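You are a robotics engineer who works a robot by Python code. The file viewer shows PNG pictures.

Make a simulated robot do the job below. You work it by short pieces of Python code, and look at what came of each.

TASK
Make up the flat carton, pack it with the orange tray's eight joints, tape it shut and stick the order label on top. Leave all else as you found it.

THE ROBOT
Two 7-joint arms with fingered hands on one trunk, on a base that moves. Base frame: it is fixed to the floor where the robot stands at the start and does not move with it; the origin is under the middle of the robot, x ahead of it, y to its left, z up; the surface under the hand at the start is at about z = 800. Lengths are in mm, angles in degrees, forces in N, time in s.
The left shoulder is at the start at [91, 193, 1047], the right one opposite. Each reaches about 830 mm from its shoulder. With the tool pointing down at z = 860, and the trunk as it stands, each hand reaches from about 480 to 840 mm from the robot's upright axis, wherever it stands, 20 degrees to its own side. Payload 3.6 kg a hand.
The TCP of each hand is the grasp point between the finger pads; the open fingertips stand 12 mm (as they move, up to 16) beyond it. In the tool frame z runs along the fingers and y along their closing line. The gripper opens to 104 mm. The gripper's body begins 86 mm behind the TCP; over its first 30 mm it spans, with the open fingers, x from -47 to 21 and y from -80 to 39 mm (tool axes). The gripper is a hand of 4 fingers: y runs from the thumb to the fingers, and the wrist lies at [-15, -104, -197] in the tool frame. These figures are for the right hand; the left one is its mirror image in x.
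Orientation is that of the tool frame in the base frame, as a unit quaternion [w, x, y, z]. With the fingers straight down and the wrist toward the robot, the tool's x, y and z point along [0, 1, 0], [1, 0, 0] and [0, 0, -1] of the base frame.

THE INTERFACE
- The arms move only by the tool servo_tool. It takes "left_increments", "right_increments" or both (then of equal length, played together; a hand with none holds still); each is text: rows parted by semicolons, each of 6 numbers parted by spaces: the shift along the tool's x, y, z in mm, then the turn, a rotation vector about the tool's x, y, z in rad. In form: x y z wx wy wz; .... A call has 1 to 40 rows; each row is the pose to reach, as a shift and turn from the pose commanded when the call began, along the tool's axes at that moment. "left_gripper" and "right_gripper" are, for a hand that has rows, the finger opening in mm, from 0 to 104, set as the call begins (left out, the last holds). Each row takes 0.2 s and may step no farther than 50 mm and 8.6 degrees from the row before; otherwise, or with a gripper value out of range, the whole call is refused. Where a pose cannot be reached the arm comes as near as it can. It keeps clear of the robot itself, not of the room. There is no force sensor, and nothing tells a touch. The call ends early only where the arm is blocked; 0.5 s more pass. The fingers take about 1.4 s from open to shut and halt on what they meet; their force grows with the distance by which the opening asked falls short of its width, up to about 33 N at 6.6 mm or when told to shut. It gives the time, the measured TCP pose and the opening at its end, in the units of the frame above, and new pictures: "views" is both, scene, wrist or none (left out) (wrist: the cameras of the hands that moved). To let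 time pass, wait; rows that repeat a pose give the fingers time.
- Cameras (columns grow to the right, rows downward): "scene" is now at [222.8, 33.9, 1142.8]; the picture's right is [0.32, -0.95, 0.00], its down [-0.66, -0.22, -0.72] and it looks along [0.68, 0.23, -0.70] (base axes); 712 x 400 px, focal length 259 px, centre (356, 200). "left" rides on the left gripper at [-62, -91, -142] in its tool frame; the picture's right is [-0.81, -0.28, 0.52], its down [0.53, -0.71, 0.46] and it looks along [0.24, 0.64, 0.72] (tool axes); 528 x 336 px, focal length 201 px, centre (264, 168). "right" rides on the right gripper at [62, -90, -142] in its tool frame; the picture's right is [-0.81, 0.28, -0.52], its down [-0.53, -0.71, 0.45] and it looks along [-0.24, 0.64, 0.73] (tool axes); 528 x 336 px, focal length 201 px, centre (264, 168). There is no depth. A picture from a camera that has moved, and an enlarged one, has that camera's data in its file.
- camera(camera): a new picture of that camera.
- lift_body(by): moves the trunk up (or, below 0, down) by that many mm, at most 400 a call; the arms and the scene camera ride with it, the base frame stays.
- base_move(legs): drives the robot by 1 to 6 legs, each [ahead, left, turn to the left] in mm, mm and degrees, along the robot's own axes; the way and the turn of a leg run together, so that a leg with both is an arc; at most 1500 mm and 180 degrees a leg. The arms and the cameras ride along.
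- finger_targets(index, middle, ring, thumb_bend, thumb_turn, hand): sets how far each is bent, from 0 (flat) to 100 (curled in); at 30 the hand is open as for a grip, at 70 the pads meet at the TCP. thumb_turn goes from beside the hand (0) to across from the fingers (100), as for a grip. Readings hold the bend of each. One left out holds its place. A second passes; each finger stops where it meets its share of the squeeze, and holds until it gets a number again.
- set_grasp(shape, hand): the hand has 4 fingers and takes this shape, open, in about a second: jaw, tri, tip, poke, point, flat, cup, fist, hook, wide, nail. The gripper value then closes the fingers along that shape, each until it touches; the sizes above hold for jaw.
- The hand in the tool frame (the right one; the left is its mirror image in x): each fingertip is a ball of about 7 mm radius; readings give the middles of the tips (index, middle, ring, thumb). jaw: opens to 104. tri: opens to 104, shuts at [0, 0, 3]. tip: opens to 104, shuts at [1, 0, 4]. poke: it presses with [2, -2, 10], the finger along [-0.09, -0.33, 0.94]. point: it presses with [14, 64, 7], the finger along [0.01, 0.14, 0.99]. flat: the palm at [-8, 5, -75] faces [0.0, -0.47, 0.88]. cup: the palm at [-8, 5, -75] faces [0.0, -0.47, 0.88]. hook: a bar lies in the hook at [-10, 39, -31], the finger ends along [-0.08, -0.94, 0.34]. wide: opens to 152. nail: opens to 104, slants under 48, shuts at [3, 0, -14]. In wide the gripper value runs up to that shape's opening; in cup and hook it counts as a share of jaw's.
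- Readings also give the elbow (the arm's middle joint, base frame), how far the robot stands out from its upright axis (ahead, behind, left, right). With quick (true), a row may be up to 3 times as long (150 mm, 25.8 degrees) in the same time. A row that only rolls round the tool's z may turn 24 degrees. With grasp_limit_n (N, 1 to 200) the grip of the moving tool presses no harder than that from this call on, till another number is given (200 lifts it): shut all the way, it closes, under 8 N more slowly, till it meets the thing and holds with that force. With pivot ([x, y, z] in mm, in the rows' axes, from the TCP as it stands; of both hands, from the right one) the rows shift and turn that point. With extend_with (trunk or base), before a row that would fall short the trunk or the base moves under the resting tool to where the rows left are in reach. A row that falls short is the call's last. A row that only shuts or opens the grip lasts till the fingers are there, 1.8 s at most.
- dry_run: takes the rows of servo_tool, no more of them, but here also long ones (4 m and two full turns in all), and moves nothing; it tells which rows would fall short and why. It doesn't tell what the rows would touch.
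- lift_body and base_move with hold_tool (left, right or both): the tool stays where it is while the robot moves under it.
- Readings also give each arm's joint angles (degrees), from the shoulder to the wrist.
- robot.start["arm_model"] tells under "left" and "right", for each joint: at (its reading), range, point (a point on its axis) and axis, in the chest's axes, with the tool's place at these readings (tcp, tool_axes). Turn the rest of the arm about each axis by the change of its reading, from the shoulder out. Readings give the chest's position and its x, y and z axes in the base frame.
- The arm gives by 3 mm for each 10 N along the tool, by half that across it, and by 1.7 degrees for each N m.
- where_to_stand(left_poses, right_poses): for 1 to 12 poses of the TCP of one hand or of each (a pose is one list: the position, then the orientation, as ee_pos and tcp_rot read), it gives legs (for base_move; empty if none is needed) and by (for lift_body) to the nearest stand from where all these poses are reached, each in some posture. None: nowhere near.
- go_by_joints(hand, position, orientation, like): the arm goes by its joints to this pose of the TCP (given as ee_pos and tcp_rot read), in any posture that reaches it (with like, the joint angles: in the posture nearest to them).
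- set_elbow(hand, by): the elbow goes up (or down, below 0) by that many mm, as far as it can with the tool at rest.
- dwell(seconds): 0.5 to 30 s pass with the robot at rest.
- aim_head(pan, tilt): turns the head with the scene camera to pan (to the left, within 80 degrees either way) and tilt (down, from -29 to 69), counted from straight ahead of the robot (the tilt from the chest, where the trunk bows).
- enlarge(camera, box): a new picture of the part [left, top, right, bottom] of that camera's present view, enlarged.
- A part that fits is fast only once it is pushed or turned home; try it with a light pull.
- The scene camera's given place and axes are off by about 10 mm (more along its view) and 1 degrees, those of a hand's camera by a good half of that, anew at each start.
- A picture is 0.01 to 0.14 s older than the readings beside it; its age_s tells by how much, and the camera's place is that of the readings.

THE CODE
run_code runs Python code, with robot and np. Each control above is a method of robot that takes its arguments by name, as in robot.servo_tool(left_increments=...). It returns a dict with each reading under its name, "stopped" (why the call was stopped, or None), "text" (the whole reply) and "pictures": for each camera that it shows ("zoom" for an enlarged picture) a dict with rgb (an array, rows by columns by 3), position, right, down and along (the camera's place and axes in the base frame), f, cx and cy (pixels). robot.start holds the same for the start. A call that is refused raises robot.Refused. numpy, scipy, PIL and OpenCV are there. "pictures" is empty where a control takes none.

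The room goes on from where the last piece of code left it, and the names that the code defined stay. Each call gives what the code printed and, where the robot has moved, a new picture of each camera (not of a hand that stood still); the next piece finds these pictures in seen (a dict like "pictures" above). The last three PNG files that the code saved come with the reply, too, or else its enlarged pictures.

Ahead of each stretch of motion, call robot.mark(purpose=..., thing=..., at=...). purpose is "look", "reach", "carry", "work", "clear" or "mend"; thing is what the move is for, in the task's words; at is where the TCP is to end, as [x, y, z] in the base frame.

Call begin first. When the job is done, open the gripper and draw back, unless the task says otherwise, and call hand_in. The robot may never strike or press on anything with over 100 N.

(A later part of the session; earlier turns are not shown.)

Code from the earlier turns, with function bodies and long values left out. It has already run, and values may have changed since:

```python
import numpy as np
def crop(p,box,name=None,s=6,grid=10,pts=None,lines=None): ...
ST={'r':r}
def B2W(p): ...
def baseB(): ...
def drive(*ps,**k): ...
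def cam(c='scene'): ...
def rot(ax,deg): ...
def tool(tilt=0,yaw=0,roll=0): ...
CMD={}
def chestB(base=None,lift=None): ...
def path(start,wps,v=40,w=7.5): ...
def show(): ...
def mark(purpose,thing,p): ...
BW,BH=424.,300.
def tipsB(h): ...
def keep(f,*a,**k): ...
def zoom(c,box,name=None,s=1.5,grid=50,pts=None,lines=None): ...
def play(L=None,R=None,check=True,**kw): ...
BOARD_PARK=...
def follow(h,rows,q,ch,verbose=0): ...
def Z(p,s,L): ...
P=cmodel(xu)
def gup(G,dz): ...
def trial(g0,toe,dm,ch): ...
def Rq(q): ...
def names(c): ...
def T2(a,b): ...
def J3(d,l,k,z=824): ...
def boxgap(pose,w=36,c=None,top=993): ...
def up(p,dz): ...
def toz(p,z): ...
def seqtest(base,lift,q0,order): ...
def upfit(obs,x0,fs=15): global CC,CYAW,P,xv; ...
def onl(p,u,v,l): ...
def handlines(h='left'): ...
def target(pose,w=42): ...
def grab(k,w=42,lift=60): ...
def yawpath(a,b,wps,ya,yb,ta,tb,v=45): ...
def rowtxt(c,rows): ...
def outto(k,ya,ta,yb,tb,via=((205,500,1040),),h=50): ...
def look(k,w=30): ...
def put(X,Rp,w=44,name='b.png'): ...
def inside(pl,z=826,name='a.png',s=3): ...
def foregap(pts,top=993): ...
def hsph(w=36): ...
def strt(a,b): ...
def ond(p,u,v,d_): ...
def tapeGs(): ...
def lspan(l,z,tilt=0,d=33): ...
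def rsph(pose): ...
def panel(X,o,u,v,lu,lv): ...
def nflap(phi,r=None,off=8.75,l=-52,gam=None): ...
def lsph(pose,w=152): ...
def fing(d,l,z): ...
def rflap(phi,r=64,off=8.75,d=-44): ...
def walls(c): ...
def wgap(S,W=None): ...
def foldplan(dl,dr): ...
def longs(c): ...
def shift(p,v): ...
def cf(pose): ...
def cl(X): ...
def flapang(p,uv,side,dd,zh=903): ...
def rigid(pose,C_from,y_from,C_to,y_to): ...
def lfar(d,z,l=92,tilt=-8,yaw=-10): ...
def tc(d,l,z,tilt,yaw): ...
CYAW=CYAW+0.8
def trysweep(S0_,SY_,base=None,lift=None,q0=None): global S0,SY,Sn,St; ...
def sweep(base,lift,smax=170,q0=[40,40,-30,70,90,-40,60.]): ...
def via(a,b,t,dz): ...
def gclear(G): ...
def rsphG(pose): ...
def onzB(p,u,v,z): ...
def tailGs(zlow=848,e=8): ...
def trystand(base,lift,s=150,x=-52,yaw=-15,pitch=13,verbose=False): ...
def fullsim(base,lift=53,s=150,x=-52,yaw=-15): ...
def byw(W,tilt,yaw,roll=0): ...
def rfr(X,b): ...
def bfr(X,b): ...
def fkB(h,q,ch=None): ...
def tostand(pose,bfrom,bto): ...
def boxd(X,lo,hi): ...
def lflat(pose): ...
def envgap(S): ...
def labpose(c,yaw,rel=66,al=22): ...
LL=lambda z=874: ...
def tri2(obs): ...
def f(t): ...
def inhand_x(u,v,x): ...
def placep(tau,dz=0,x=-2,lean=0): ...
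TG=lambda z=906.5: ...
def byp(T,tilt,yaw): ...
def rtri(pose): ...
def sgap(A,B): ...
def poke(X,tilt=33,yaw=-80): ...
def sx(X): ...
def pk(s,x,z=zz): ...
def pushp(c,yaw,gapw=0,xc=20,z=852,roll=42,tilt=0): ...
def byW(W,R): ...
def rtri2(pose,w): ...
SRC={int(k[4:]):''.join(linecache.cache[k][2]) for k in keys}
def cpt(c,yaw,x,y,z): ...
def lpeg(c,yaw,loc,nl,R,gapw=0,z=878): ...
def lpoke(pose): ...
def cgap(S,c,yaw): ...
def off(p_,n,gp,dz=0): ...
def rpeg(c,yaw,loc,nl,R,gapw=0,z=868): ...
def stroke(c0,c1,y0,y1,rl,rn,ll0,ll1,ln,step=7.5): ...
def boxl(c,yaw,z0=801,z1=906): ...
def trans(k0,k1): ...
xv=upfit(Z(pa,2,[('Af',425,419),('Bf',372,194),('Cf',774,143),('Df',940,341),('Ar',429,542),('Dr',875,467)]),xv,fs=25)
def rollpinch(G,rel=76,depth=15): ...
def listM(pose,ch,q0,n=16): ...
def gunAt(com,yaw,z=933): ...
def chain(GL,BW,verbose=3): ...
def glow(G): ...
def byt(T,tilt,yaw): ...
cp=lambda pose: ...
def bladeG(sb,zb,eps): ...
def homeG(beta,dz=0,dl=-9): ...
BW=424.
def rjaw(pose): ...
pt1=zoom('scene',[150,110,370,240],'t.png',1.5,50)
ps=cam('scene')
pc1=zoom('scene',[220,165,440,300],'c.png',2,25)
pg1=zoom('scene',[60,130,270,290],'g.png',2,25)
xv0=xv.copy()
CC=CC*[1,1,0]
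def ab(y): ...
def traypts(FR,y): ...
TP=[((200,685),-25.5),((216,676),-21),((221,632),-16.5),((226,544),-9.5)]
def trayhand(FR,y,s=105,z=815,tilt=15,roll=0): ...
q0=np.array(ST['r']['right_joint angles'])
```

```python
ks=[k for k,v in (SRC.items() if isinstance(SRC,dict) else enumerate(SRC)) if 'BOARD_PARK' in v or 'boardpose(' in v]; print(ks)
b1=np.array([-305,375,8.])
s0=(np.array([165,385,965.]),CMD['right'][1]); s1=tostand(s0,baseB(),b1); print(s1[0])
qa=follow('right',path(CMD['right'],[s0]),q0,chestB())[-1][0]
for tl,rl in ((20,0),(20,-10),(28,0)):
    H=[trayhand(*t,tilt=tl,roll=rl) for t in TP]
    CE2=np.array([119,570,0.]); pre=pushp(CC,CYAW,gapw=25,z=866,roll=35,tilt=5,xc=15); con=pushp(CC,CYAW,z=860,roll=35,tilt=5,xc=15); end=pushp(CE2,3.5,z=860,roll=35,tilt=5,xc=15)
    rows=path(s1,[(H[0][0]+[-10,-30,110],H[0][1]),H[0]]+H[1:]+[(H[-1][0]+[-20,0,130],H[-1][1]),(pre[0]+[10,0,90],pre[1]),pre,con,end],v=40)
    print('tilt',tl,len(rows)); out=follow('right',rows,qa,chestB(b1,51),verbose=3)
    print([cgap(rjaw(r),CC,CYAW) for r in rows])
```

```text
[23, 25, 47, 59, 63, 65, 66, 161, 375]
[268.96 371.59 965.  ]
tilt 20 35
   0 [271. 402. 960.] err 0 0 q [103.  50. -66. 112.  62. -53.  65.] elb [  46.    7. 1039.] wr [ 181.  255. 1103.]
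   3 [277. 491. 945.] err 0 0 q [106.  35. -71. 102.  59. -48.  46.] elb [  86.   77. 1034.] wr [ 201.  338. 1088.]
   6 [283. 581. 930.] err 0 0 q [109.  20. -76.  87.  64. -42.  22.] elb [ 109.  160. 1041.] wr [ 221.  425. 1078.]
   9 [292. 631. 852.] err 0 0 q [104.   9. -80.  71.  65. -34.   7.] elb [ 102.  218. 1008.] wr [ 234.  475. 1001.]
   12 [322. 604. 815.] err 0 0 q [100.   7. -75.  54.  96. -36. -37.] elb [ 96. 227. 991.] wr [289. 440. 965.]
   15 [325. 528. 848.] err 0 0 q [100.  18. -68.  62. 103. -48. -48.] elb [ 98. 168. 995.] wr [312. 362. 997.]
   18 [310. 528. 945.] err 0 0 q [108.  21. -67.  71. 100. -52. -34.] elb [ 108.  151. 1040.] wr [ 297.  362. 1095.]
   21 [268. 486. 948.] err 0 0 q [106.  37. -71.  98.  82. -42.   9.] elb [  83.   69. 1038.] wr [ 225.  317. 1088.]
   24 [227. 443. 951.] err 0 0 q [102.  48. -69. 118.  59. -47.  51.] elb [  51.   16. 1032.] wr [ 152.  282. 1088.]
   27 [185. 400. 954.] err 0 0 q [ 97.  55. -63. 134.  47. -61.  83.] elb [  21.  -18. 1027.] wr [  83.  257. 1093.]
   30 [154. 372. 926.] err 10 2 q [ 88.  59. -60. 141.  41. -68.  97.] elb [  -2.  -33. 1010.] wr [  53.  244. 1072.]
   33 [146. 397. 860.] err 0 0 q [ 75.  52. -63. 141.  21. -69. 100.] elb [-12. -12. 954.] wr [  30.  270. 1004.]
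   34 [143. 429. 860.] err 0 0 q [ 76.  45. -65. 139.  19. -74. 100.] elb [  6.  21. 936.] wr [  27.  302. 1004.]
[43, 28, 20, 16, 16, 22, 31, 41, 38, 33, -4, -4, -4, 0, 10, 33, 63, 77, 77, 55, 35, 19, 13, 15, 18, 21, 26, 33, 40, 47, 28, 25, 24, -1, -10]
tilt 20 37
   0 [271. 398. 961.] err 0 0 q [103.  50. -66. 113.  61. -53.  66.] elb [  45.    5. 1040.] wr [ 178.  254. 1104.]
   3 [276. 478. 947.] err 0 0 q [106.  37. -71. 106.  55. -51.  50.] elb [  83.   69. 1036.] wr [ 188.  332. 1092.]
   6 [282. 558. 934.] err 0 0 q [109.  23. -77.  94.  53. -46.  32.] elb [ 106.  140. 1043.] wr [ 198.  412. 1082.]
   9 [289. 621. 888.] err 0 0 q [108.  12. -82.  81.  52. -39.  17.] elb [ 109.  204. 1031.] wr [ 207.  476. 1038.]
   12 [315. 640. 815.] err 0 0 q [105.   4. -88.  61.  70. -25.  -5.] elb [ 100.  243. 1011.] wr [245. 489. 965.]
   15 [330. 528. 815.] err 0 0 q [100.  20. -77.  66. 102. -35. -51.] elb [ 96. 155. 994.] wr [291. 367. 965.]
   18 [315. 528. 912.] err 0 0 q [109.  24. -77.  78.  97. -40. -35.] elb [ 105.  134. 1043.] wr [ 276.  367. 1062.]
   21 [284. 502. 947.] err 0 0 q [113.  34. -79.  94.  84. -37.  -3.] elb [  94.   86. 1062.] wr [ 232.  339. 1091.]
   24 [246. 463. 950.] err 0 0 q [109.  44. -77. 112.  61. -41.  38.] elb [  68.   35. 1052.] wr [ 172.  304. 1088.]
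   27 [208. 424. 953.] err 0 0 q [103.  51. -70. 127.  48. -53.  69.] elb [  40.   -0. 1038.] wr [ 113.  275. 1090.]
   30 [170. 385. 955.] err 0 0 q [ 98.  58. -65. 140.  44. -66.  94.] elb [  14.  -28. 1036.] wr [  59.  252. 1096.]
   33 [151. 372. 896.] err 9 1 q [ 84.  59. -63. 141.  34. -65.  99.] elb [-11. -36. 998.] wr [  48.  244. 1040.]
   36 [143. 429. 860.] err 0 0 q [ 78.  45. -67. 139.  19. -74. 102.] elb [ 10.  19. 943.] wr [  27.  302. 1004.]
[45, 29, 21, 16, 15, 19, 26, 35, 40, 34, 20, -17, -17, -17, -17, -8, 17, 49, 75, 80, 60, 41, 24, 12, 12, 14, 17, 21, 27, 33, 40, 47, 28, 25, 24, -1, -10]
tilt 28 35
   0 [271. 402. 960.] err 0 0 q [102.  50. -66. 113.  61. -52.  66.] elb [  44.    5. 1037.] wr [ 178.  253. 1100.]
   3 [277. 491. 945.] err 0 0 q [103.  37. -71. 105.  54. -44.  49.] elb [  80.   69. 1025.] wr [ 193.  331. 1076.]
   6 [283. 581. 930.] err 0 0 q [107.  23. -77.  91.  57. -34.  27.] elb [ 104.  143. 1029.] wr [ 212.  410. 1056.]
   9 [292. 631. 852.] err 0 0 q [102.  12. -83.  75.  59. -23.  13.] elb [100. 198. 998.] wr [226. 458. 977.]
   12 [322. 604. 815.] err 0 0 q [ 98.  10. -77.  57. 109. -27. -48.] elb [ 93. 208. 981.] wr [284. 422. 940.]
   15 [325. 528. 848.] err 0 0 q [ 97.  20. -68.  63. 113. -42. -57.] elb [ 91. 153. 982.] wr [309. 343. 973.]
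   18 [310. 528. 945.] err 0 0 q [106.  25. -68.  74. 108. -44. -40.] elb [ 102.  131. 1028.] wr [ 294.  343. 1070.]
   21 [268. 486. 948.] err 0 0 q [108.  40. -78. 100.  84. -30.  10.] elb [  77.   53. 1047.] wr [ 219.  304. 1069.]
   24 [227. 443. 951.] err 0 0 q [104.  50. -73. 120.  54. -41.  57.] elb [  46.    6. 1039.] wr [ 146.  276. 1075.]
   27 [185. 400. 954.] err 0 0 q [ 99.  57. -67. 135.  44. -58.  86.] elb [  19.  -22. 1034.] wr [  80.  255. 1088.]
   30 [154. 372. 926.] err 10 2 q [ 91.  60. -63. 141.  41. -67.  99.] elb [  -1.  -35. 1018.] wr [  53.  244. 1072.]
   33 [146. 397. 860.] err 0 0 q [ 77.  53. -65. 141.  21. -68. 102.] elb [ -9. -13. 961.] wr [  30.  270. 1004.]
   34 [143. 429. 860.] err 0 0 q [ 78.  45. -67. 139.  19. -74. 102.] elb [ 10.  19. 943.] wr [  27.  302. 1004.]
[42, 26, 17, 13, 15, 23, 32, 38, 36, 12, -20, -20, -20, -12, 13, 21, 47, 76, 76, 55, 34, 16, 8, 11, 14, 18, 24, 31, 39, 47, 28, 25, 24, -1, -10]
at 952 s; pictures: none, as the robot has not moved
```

```python
def bgap(S,x):
    "gap of spheres to the board sheet (with 6 mm thickness)"
    Rm=rot([0,0,1],x[3])@rot([0,1,0],x[4]); return round(min(boxd((X-x[:3])@Rm,[-2,-BW/2,-BH],[6,BW/2,0])-r_ for X,r_ in S))
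def rj2(pose,w=36):
    p,R=pose; k=(w/2+7)/59; S=rjaw(pose); out=[]
    for i,(X,r_) in enumerate(S):
        v=(X-p)@R
        if i<4: v[1]*=k
        elif i in (4,5,8): v[1]*=(k+1)/2-0.12
        out.append((p+R@v,r_))
    return out
b1=np.array([-325,385,6.])
s0=(np.array([150,385,975.]),CMD['right'][1]); s1=tostand(s0,baseB(),b1); print(s1[0])
qa=follow('right',path(CMD['right'],[s0]),q0,chestB())[-1][0]
H=[trayhand(*t,tilt=8,z=818) for t in TP]
rows=path(s1,[(H[0][0]+[-5,-25,125],H[0][1]),H[0]]+H[1:]+[(H[-1][0]+[-20,0,135],H[-1][1]),(pre[0]+[30,10,100],pre[1]),pre,con,end],v=40)
out=follow('right',rows,qa,chestB(b1,51),verbose=3)
print([cgap(rj2(r),CC,CYAW) for r in rows]); print([bgap(rj2(r),BOARD_PARK) for r in rows])
rows=path(end,[(end[0]+[5,-30,10],None),(np.array([230,330,1000.]),tool(8,10,18)),(np.array([440,240,1110.]),tool(10,0)),(np.array([481,236,1053.]),tool(10,0)),(np.array([420,236,1110.]),tool(-8,6)),(np.array([140,222,1110.]),tool(-8,12)),(np.array([136,222,1087.]),tool(-8,12)),(np.array([226,232,1048.]),tool(11,6))],v=45)
o2=follow('right',rows,out[-1][0],chestB(b1,51),verbose=2)
```

```text
[233.58 359.85 975.  ]
   0 [240. 388. 971.] err 0 0 q [104.  51. -65. 114.  64. -56.  66.] elb [  12.    1. 1046.] wr [ 148.  246. 1118.]
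   3 [259. 474. 961.] err 0 0 q [109.  34. -70. 100.  67. -55.  44.] elb [  62.   81. 1051.] wr [ 188.  332. 1119.]
   6 [278. 559. 950.] err 0 0 q [114.  16. -74.  78.  74. -55.  18.] elb [  87.  177. 1065.] wr [ 226.  425. 1122.]
   9 [292. 622. 912.] err 0 0 q [114.  -0. -75.  56.  79. -53.  -5.] elb [  82.  263. 1063.] wr [ 249.  498. 1093.]
   12 [295. 641. 818.] err 0 0 q [105.  -7. -77.  44.  78. -44. -14.] elb [  65.  297. 1019.] wr [252. 516. 999.]
   15 [326. 566. 818.] err 0 0 q [105.  -2. -67.  34.  94. -55. -49.] elb [  72.  273. 1020.] wr [311. 435. 999.]
   18 [320. 528. 886.] err 0 0 q [109.   7. -66.  48.  94. -63. -43.] elb [  84.  221. 1040.] wr [ 313.  397. 1066.]
   21 [298. 515. 954.] err 0 0 q [112.  16. -65.  65.  92. -63. -23.] elb [  87.  176. 1060.] wr [ 283.  377. 1130.]
   24 [262. 475. 958.] err 0 0 q [108.  31. -66.  92.  80. -55.  14.] elb [  65.   93. 1043.] wr [ 218.  326. 1119.]
   27 [226. 435. 962.] err 0 0 q [103.  43. -65. 112.  64. -56.  51.] elb [  33.   34. 1034.] wr [ 150.  288. 1112.]
   30 [190. 395. 965.] err 0 0 q [ 98.  51. -61. 129.  51. -65.  83.] elb [   2.   -4. 1027.] wr [  83.  261. 1109.]
   33 [158. 375. 900.] err 0 0 q [ 86.  57. -63. 137.  35. -63.  96.] elb [-35. -27. 998.] wr [  42.  248. 1043.]
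   36 [143. 429. 860.] err 0 0 q [ 81.  45. -68. 135.  22. -69. 100.] elb [-15.  20. 952.] wr [  27.  302. 1004.]
[60, 49, 46, 44, 45, 48, 54, 60, 68, 58, 46, 46, 26, 26, 27, 30, 33, 63, 81, 87, 91, 77, 64, 53, 44, 40, 39, 41, 43, 45, 49, 54, 29, 20, 23, -2, -10]
[128, 121, 115, 109, 111, 122, 140, 162, 179, 170, 159, 145, 131, 106, 81, 66, 37, 56, 72, 89, 108, 110, 106, 105, 109, 116, 126, 137, 148, 159, 171, 183, 175, 167, 160, 160, 164]
   0 [148. 399. 870.] err 0 0 q [ 81.  52. -65. 136.  27. -65.  98.] elb [-29.  -8. 970.] wr [  32.  272. 1014.]
   2 [189. 364. 935.] err 0 0 q [ 96.  54. -62. 131.  46. -70.  84.] elb [ -10.  -14. 1023.] wr [  73.  254. 1092.]
   4 [ 230.  330. 1000.] err 0 0 q [108.  53. -60. 121.  60. -75.  68.] elb [   5.  -10. 1066.] wr [ 113.  238. 1167.]
   6 [ 300.  300. 1037.] err 0 0 q [116.  48. -62. 104.  61. -79.  57.] elb [  27.   14. 1091.] wr [ 175.  233. 1210.]
   8 [ 370.  270. 1073.] err 0 0 q [123.  40. -64.  84.  60. -80.  45.] elb [  50.   51. 1120.] wr [ 238.  229. 1249.]
   10 [ 440.  240. 1110.] err 0 0 q [131.  28. -67.  55.  57. -77.  30.] elb [  70.  110. 1157.] wr [ 303.  225. 1286.]
   12 [ 481.  236. 1053.] err 0 0 q [127.  22. -67.  41.  56. -67.  24.] elb [  81.  140. 1138.] wr [ 344.  221. 1229.]
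   14 [ 440.  236. 1091.] err 0 0 q [136.  15. -65.  24.  63. -79.   9.] elb [  77.  179. 1186.] wr [ 344.  215. 1292.]
   16 [ 380.  234. 1110.] err 0 0 q [135.  25. -64.  47.  67. -93.  17.] elb [  70.  123. 1177.] wr [ 306.  210. 1320.]
   18 [ 300.  230. 1110.] err 0 0 q [ 131.   40.  -63.   79.   73. -101.   32.] elb [  45.   50. 1156.] wr [ 227.  204. 1320.]
   20 [ 220.  226. 1110.] err 0 0 q [ 132.   50.  -62.  100.   82. -104.   42.] elb [  13.    3. 1153.] wr [ 148.  198. 1320.]
   22 [ 140.  222. 1110.] err 0 0 q [ 136.   58.  -61.  116.   92. -105.   51.] elb [ -22.  -31. 1158.] wr [  69.  191. 1320.]
   24 [ 166.  225. 1074.] err 0 0 q [132.  62. -65. 122.  83. -96.  54.] elb [ -31.  -42. 1141.] wr [  71.  194. 1274.]
   26 [ 226.  232. 1048.] err 0 0 q [125.  62. -69. 124.  63. -85.  59.] elb [ -28.  -42. 1121.] wr [  88.  202. 1222.]
at 952 s; pictures: none, as the robot has not moved
```

```python
hov=(H[0][0]+[-3,-8,62],H[0][1])
mark('mend','orange tray (nudged by the carton)',H[0][0])
c0=CMD['right'][0]
play(None,path(CMD['right'],[(c0+[2,-16,14],None,14),(*s0,30)]))
keep(drive,list(b1))
play(None,path(CMD['right'],[(H[0][0]+[-8,-35,125],H[0][1],36),(*hov,24)]),gr=40)
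show(); print(tipsB('right'))
def trl(FR,y,z=823):
    t=traypts(np.array(FR,float),y); k=['FR','FL','BL','BR','FR']; return [(np.r_[t[k[i]][:2],z],np.r_[t[k[i+1]][:2],z]) for i in range(4)]
print(boxl(CC,CYAW)[0])
ps=cam('scene'); pr=cam('right')
crop(ps,(150,100,500,330),'s.png',4,25,None,trl(*TP[0])+list(boxl(CC,CYAW)))
crop(pr,(0,0,528,336),'r.png',2.5,25,None,trl(*TP[0])+list(boxl(CC,CYAW)))
```

```text
legs [[72.8, -92.0, 6.52]] -> base [-324.46  385.48    5.67]
left [-314.45  663.83  348.2 ] off [ 0.23 -0.48 -0.84] 0.1 deg w 0.1 q [ 39.  36. -95.  60.  33. -32.  45.] elb [-251.  749.  830.]
right [291.87 633.2  879.5 ] off [-0.55  0.05 -0.5 ] 0.3 deg w 39.7 q [113.  -3. -78.  52.  80. -49.  -8.] elb [  78.  275. 1050.]
base [-324.26  385.23    5.67] lift 53.0 t 958.6
[[298.12 660.52 879.45]
 [313.5  652.8  879.59]
 [329.8  646.58 882.3 ]
 [280.18 608.65 872.51]]
[array([ 481.21, -208.13,  906.  ]), array([555.61,  44.13, 906.  ]), array([731.13,  -7.65, 906.  ]), array([ 656.73, -259.9 ,  906.  ]), array([ 481.21, -208.13,  906.  ])]
at 959 s; pictures: scene, right, left, s.png, r.png
```

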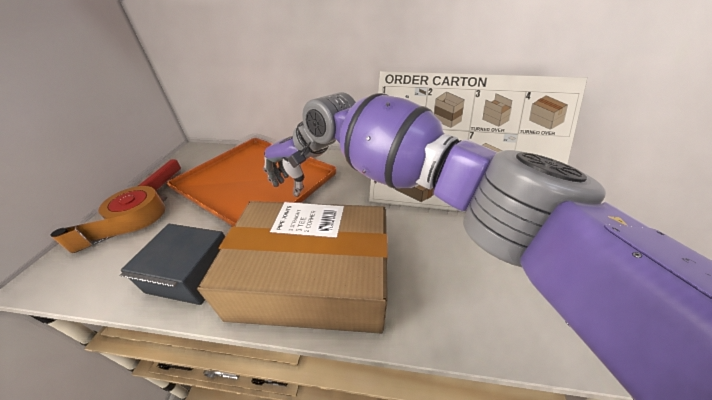

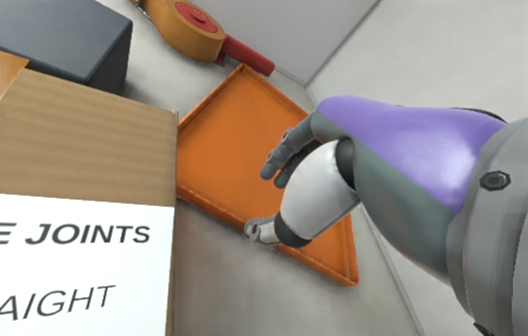

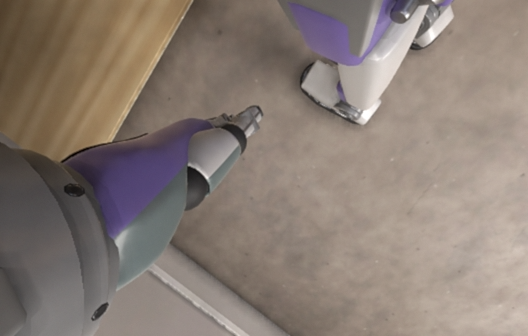

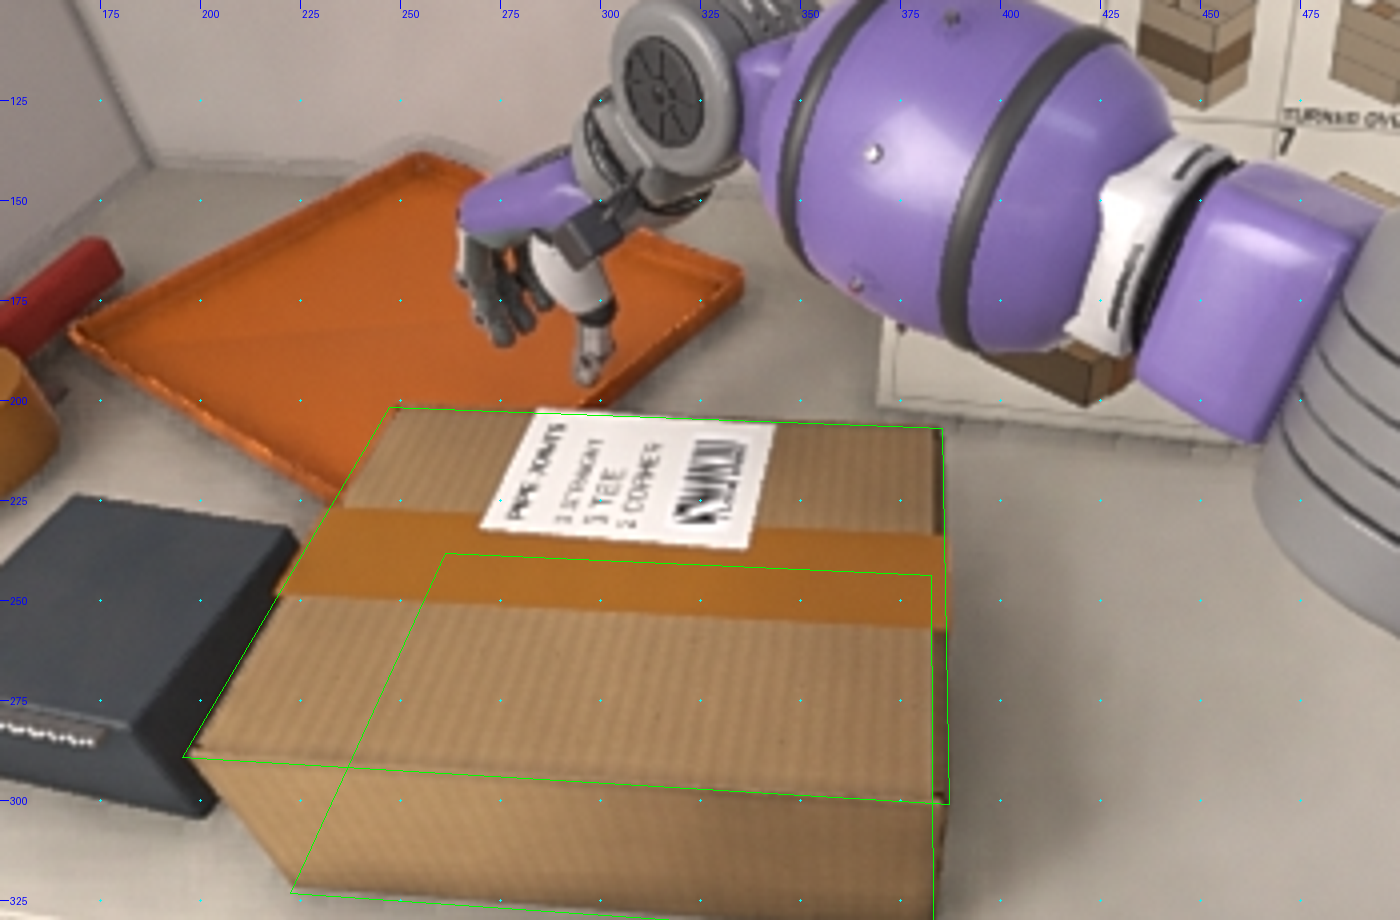

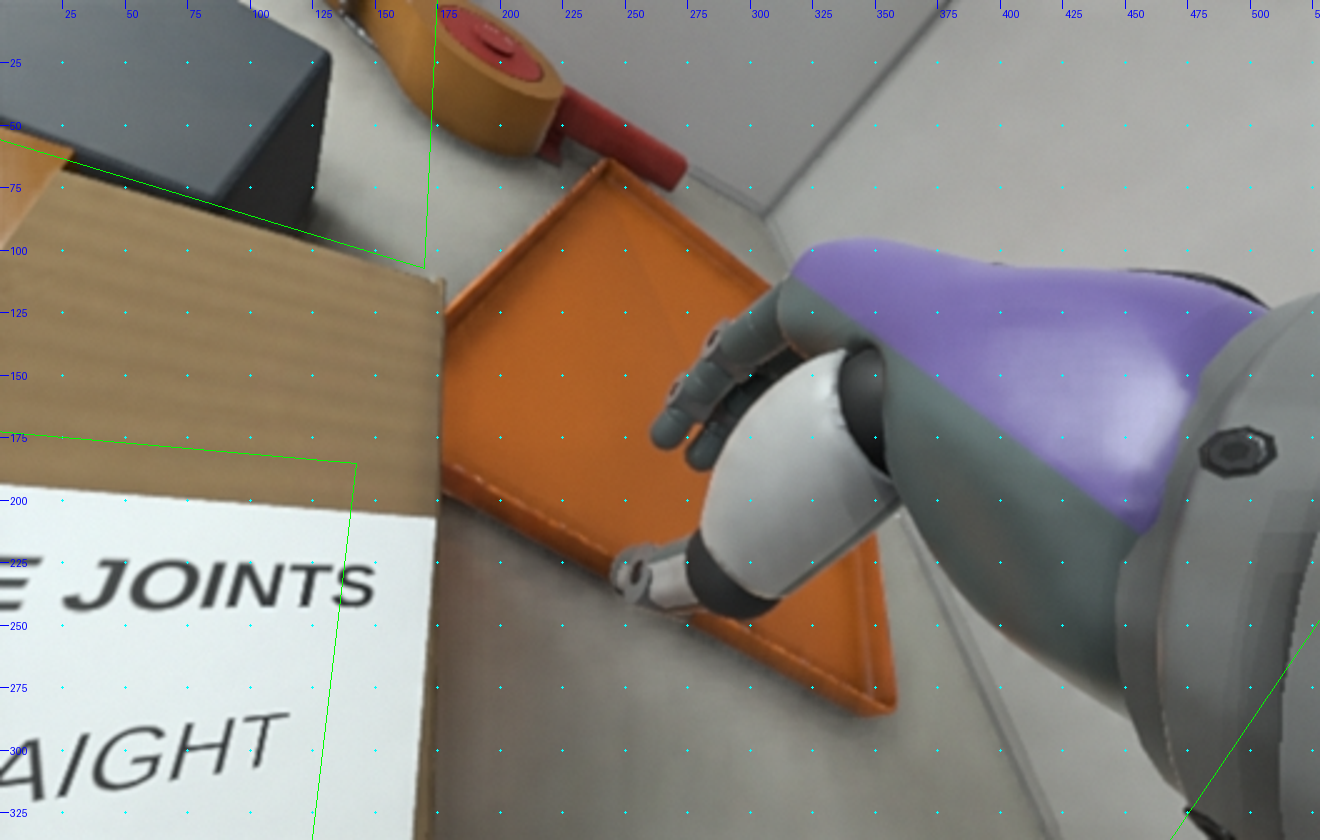

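```python
for z in (820,823,826): print(z,[onzB(pr,u/2.5,v/2.5,z).round(0).tolist() for u,v in [(445,464),(610,558),(893,708),(608,160)]],[onzB(ps,150+u/4,100+v/4,z).round(0).tolist() for u,v in [(742,270),(600,395),(72,330),(420,153)]])
print('bottom edge',[onzB(pr,u/2.5,v/2.5,801).round(0).tolist() for u,v in [(445,494),(610,586),(855,712)]])
print('carton BL',onzB(pr,443/2.5,281/2.5,905))
print(H[0][0], [ (H[0][0]+H[0][1]@np.array(v)).round(0) for v in ([6,27,4],[-27,27,0],[0,-27,3])])
```

```text
820 [[235.0, 669.0, 820.0], [305.0, 635.0, 820.0], [467.0, 562.0, 820.0], [349.0, 997.0, 820.0]] [[467.0, 561.0, 820.0], [323.0, 621.0, 820.0], [349.0, 994.0, 820.0], [613.0, 867.0, 820.0]]
823 [[234.0, 668.0, 823.0], [303.0, 634.0, 823.0], [463.0, 562.0, 823.0], [346.0, 990.0, 823.0]] [[463.0, 559.0, 823.0], [320.0, 619.0, 823.0], [345.0, 990.0, 823.0], [608.0, 863.0, 823.0]]
826 [[233.0, 666.0, 826.0], [301.0, 633.0, 826.0], [458.0, 562.0, 826.0], [343.0, 983.0, 826.0]] [[458.0, 558.0, 826.0], [317.0, 618.0, 826.0], [342.0, 985.0, 826.0], [602.0, 860.0, 826.0]]
bottom edge [[240.0, 666.0, 801.0], [315.0, 629.0, 801.0], [460.0, 564.0, 801.0]]
carton BL [211.13 673.73 905.  ]
[295.42 641.15 818.  ] [array([302., 668., 818.]), array([331., 654., 822.]), array([284., 617., 811.])]
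at 959 s; pictures: none, as the robot has not moved
```

```python
dH=np.array([-1,-2,1.])
Hs=[(h_[0]+dH,h_[1]) for h_ in H]
play(None,path(CMD['right'],[(Hs[0][0]+[0,0,14],None,22),(*Hs[0],10)]),gr=32)
play(None,[CMD['right']],gr=0)
show()
mark('mend','orange tray (back to its place)',Hs[-1][0])
play(None,path(CMD['right'],[(Hs[1][0]+[0,0,1],Hs[1][1],8),(Hs[2][0]+[0,0,1],Hs[2][1],12)]))
show()
def trl(FR,y,z=823):
    t=traypts(np.array(FR,float),y); return [[B2W(np.r_[t[k][:2],z]) for k in ['FR','FL','BL','BR','FR']]]
ps=cam('scene'); pr=cam('right')
crop(ps,(100,100,450,300),'s.png',4,25,None,trl(*TP[2]))
crop(pr,(0,0,528,336),'r.png',2.5,25,None,trl(*TP[2]))
```

```text
left [-314.61  663.67  348.2 ] off [ 0.08 -0.65 -0.84] 0.0 deg w 0.1 q [ 39.  36. -95.  61.  33. -32.  45.] elb [-251.  749.  830.]
right [295.79 639.72 818.4 ] off [ 1.37  0.56 -0.6 ] 0.3 deg w 0.0 q [109.  -6. -83.  44.  83. -42. -13.] elb [  67.  295. 1027.]
base [-324.26  385.23    5.68] lift 53.0 t 961.8
left [-314.74  663.73  348.2 ] off [-0.05 -0.59 -0.84] 0.1 deg w 0.1 q [ 39.  36. -95.  60.  33. -32.  45.] elb [-250.  748.  832.]
right [321.52 604.87 818.6 ] off [ 0.41  3.25 -1.4 ] 0.5 deg w 0.0 q [109.  -9. -76.  27. 100. -50. -46.] elb [  64.  308. 1034.]
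base [-324.26  385.23    5.68] lift 53.0 t 963.9
at 964 s; pictures: scene, right, s.png, r.png
```

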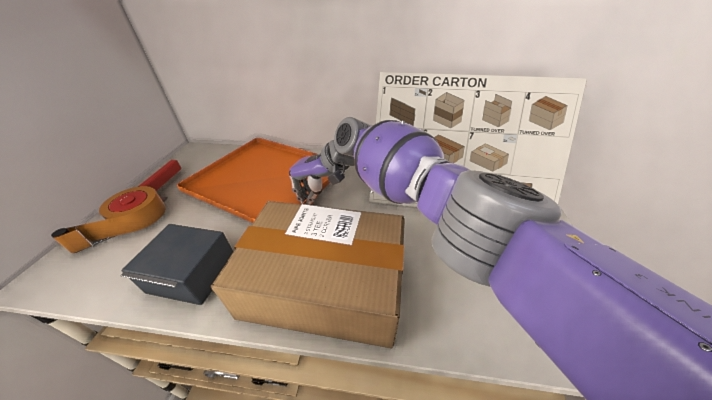

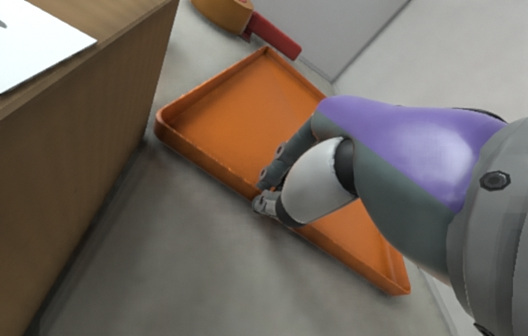

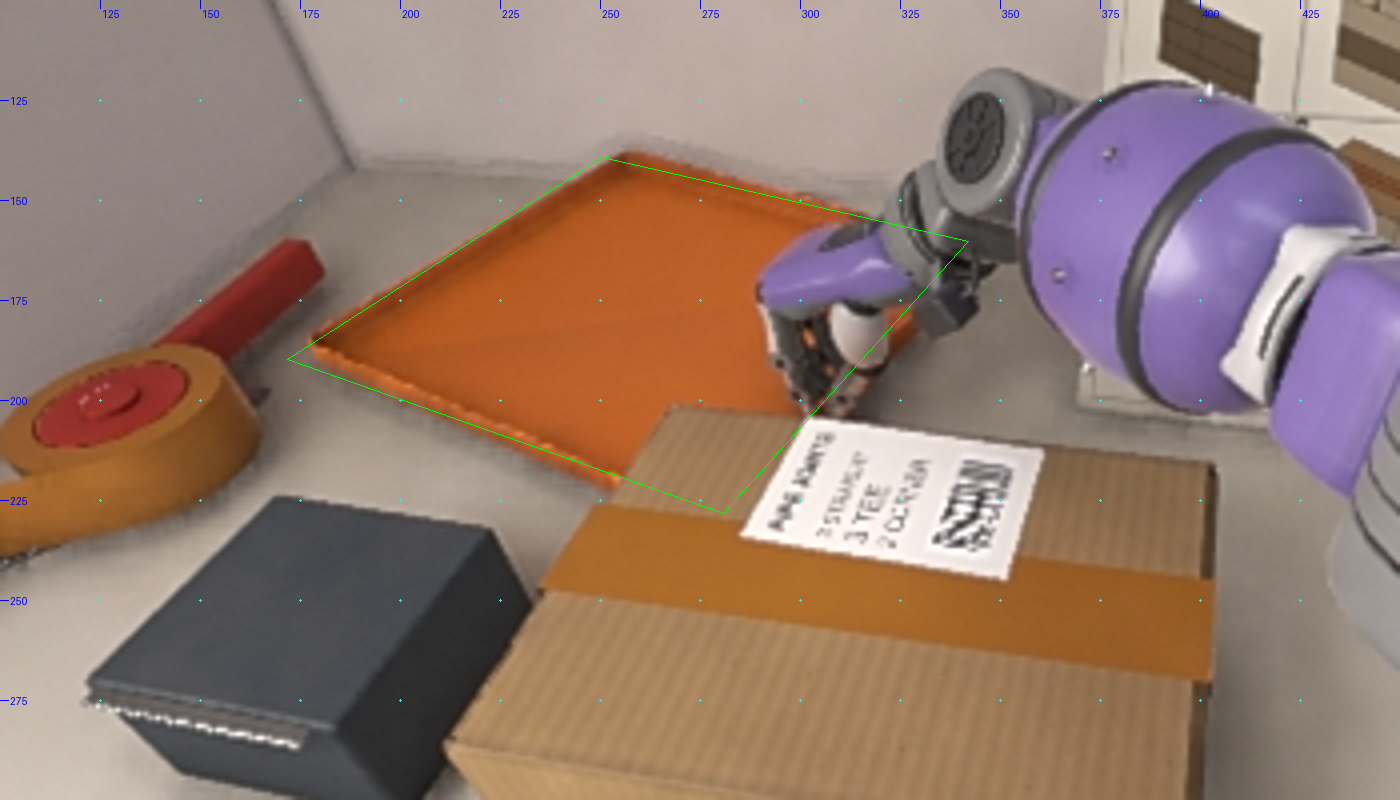

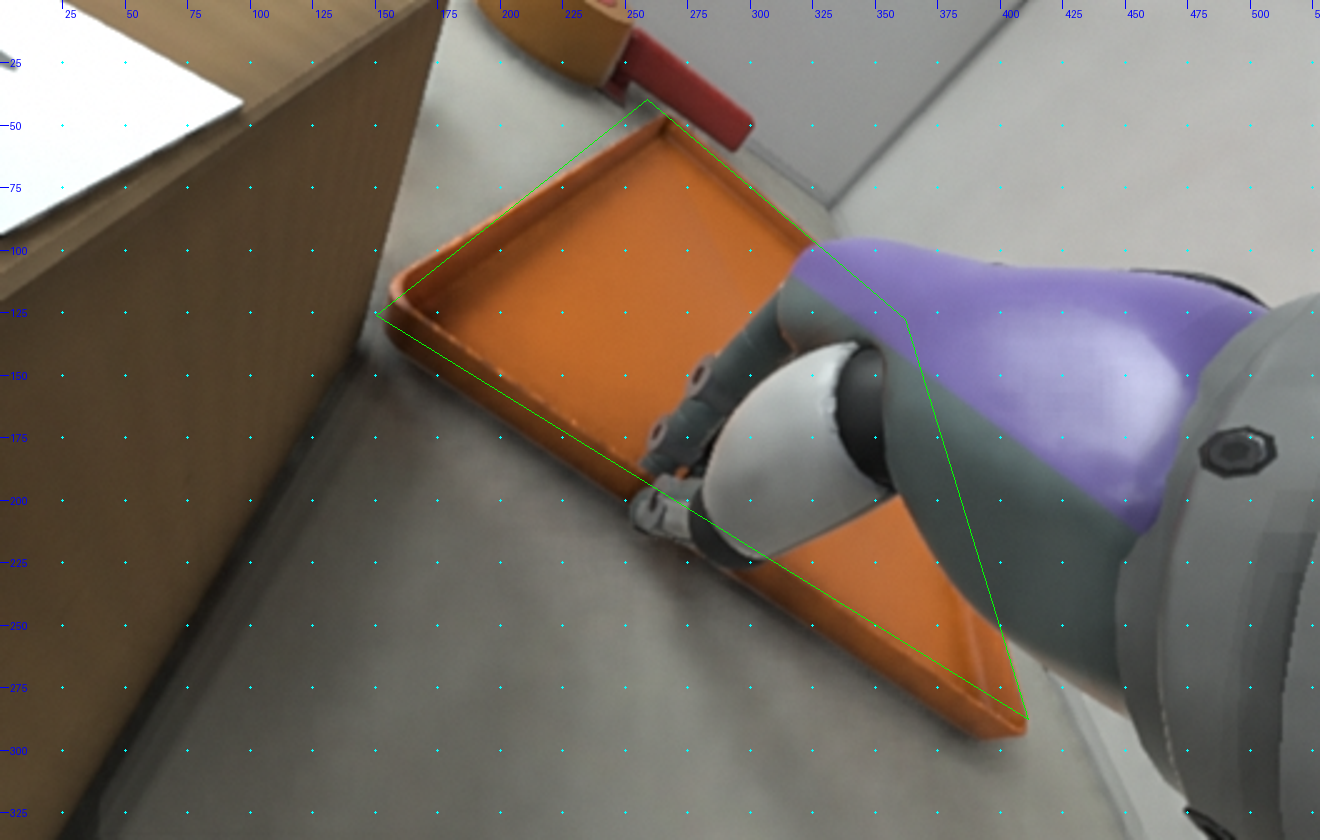

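```python
pc1=zoom('scene',[195,190,445,355],'c.png',2,25)
print('tray FR',onzB(pr,392/2.5,292/2.5,823),'FL',onzB(pr,665/2.5,118/2.5,823),'BR',onzB(pr,1026/2.5,728/2.5,823),'scene FL',onzB(ps,100+310/4,100+342/4,823),'BL',onzB(ps,100+625/4,100+152/4,823))
print('carton bottom corner',onzB(pr,357/2.5,350/2.5,801),onzB(pr,60/2.5,835/2.5,801))
```

```text
tray FR [221.82 643.39 823.  ] FL [334.35 947.39 823.  ] BR [497.97 544.73 823.  ] scene FL [336.85 957.15 823.  ] BL [611.76 861.32 823.  ]
carton bottom corner [218.   636.18 801.  ] [211.97 519.   801.  ]
at 964 s; pictures: c.png
```

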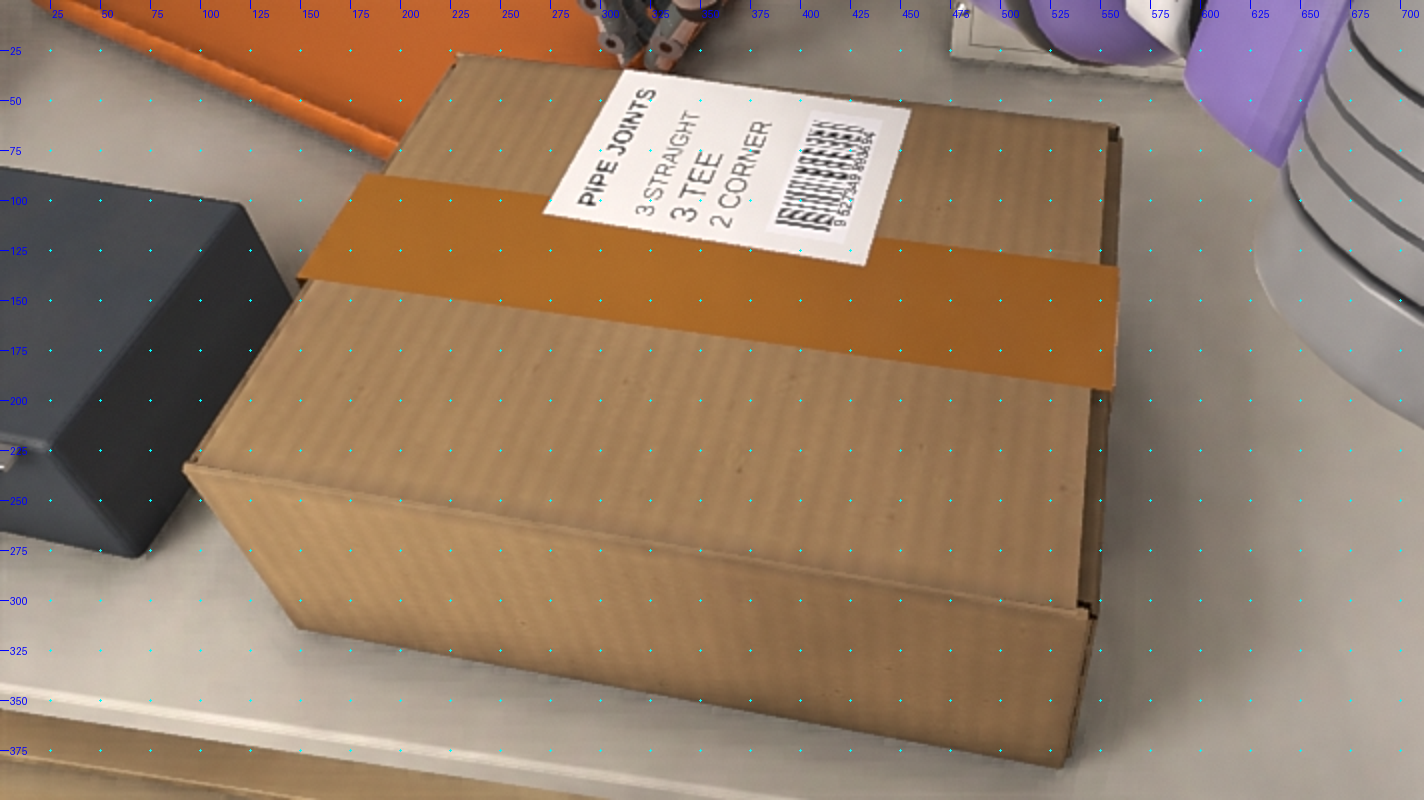

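```python
xv0=xv.copy(); xv0[:2]+=[8,-20]
upfit(Z(pc1,2,[('Af',183,465),('Bf',458,53),('Cf',1122,125),('Df',1098,612),('Ar',299,628),('Dr',1062,768)]),xv0,fs=25); CC=CC*[1,1,0]
c0=CMD['right'][0]
w1=(c0+[10,1,0],tool(8,90-12.5),7); w2=(c0+[14,-22,0],tool(8,90-10.5),11)
play(None,path(CMD['right'],[w1,w2]))
show()
ps=cam('scene'); pr=cam('right')
crop(ps,(100,100,450,360),'s.png',3.5,25,None,trl((226,544),-9.5)+list(boxl(CC,CYAW)))
crop(pr,(0,0,528,336),'r.png',2.5,25,None,trl((226,544),-9.5))
```

```text
pos [ 31.66 646.56 905.4 ] rot [ 1.89 89.94 -1.83] theta 89.6 front [-1.  0. -0. -0.] rear [90. 90. 90. 90.] res mm 2.5
[]
{'Af': array([ 32., 647., 905.]), 'Bf': array([211., 638., 906.]), 'Cf': array([201., 378., 905.]), 'Df': array([ 21., 387., 905.])} [116.2 512.3 905.4] -2.4
right hand would fall short: row 2, 3, 4, 5 (row 2: the arm is stretched; short by 5.0 mm and 2.0 degrees; the last pose is in reach with the trunk moved by -50.0 mm; with extend_with the robot looks for a place from which the rows are in reach)
Traceback (most recent call last):
  File "code553", line 5, in <module>
    play(None,path(CMD['right'],[w1,w2]))
    ~~~~^^^^^^^^^^^^^^^^^^^^^^^^^^^^^^^^^
  File "code61", line 15, in play
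    if check and not dry(L,R,True): raise Exception('dry run failed; nothing moved')
                                    ^^^^^^^^^^^^^^^^^^^^^^^^^^^^^^^^^^^^^^^^^^^^^^^^
Exception: dry run failed; nothing moved
at 964 s; pictures: scene
```

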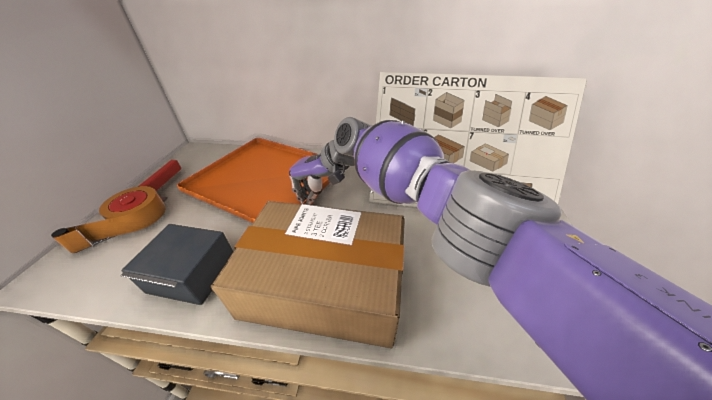

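```python
w1=(c0+[10,1,0.5],tool(9,90-12.5,-6),7); w2=(c0+[14,-22,0.5],tool(9,90-10.5,-6),11)
rows=path(CMD['right'],[w1,w2]); print([cgap(rj2(r,4),CC,CYAW) for r in rows])
play(None,rows)
show()
ps=cam('scene'); pr=cam('right')
crop(ps,(100,100,450,360),'s.png',3.5,25,None,trl((226,544),-9.5)+list(boxl(CC,CYAW)))
crop(pr,(0,0,528,336),'r.png',2.5,25,None,trl((226,544),-9.5))
```

```text
[28, 25, 26, 28, 30]
left [-314.42  663.73  348.2 ] off [ 0.27 -0.58 -0.84] 0.1 deg w 0.1 q [ 39.  36. -95.  61.  33. -32.  45.] elb [-251.  747.  830.]
right [336.26 578.08 819.6 ] off [ 1.16 -1.54 -0.9 ] 0.4 deg w 0.0 q [110.  -4. -79.  32. 106. -48. -55.] elb [  73.  280. 1031.]
base [-324.26  385.23    5.68] lift 53.0 t 965.4
at 965 s; pictures: scene, right, s.png, r.png
```

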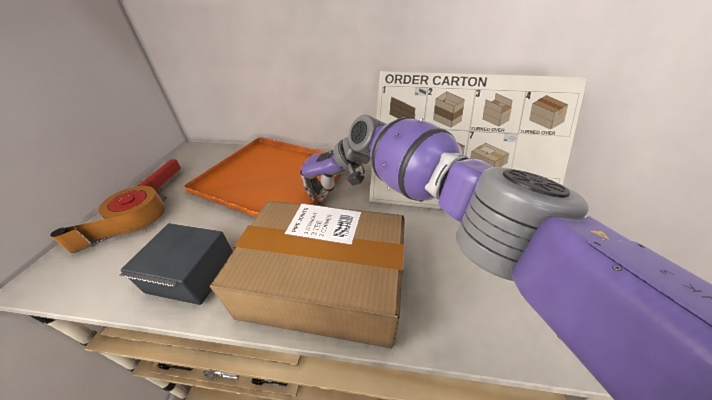

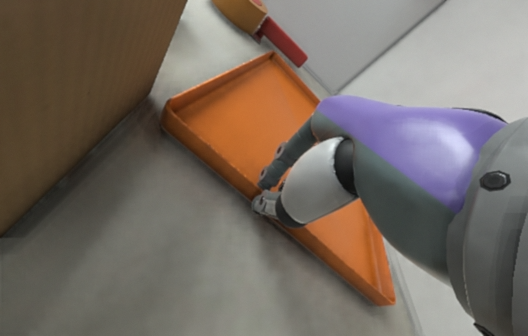

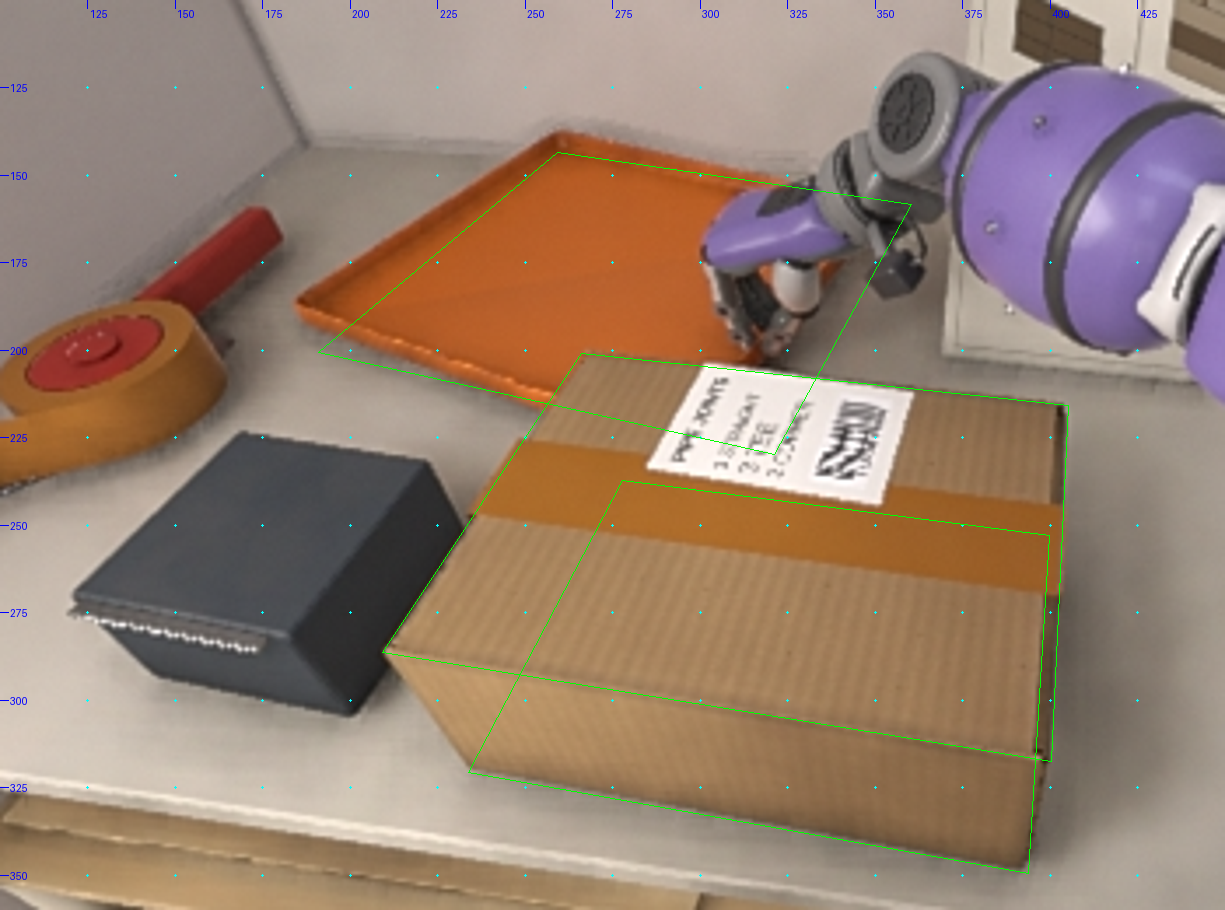

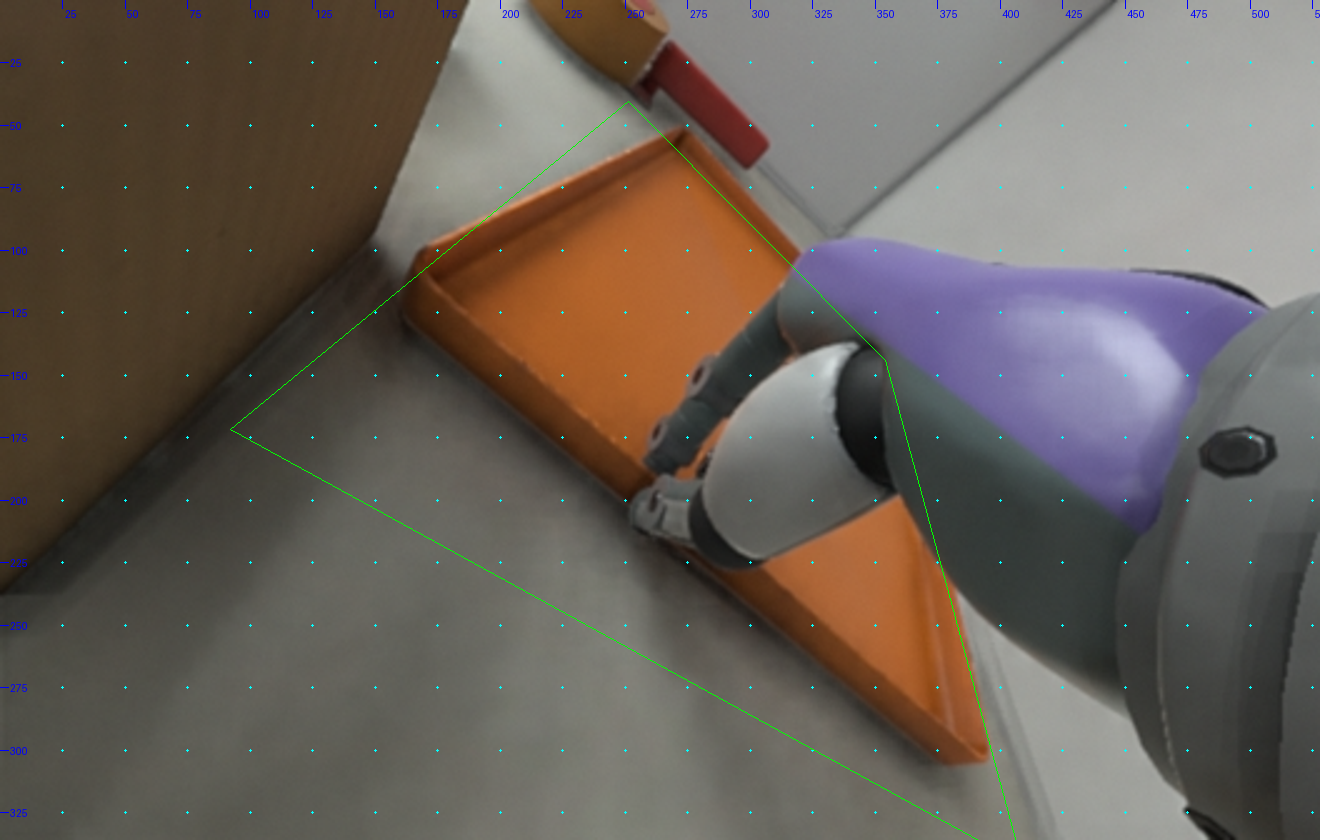

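```python
print('FR',onzB(pr,418/2.5,255/2.5,825),'BR',onzB(pr,988/2.5,755/2.5,823),'FL',onzB(ps,100+296/3.5,100+301/3.5,823),'BL',onzB(ps,100+560/3.5,100+130/3.5,823))
rows=path(CMD['right'],[([332,548,819.5],tool(9,90-7.5,-4),14),([328,526,819],tool(9,90-6,-2),11)]); print([bgap(rj2(r,4),BOARD_PARK) for r in rows],[cgap(rj2(r,4),CC,CYAW) for r in rows])
play(None,rows)
show()
ps=cam('scene'); pr=cam('right')
crop(ps,(100,100,450,360),'s.png',3.5,25,None,trl((215,540),-9.4)+list(boxl(CC,CYAW)))
crop(pr,(0,0,528,336),'r.png',2.5,25,None,trl((215,540),-9.4))
```

```text
FR [234.37 616.14 825.  ] BR [518.41 530.88 823.  ] FL [335.54 934.71 823.  ] BL [616.24 849.09 823.  ]
[65, 56, 47, 43, 39, 35] [32, 34, 37, 38, 40, 41]
left [-314.57  663.57  348.3 ] off [ 0.11 -0.74 -0.74] 0.1 deg w 0.1 q [ 39.  36. -95.  61.  33. -32.  45.] elb [-251.  747.  830.]
right [329.03 525.84 819.6 ] off [ 1.03 -0.16  0.6 ] 0.3 deg w 0.0 q [108.   4. -76.  37. 108. -56. -60.] elb [  79.  237. 1028.]
base [-324.26  385.23    5.68] lift 53.0 t 967.0
at 967 s; pictures: scene, right, s.png, r.png
```

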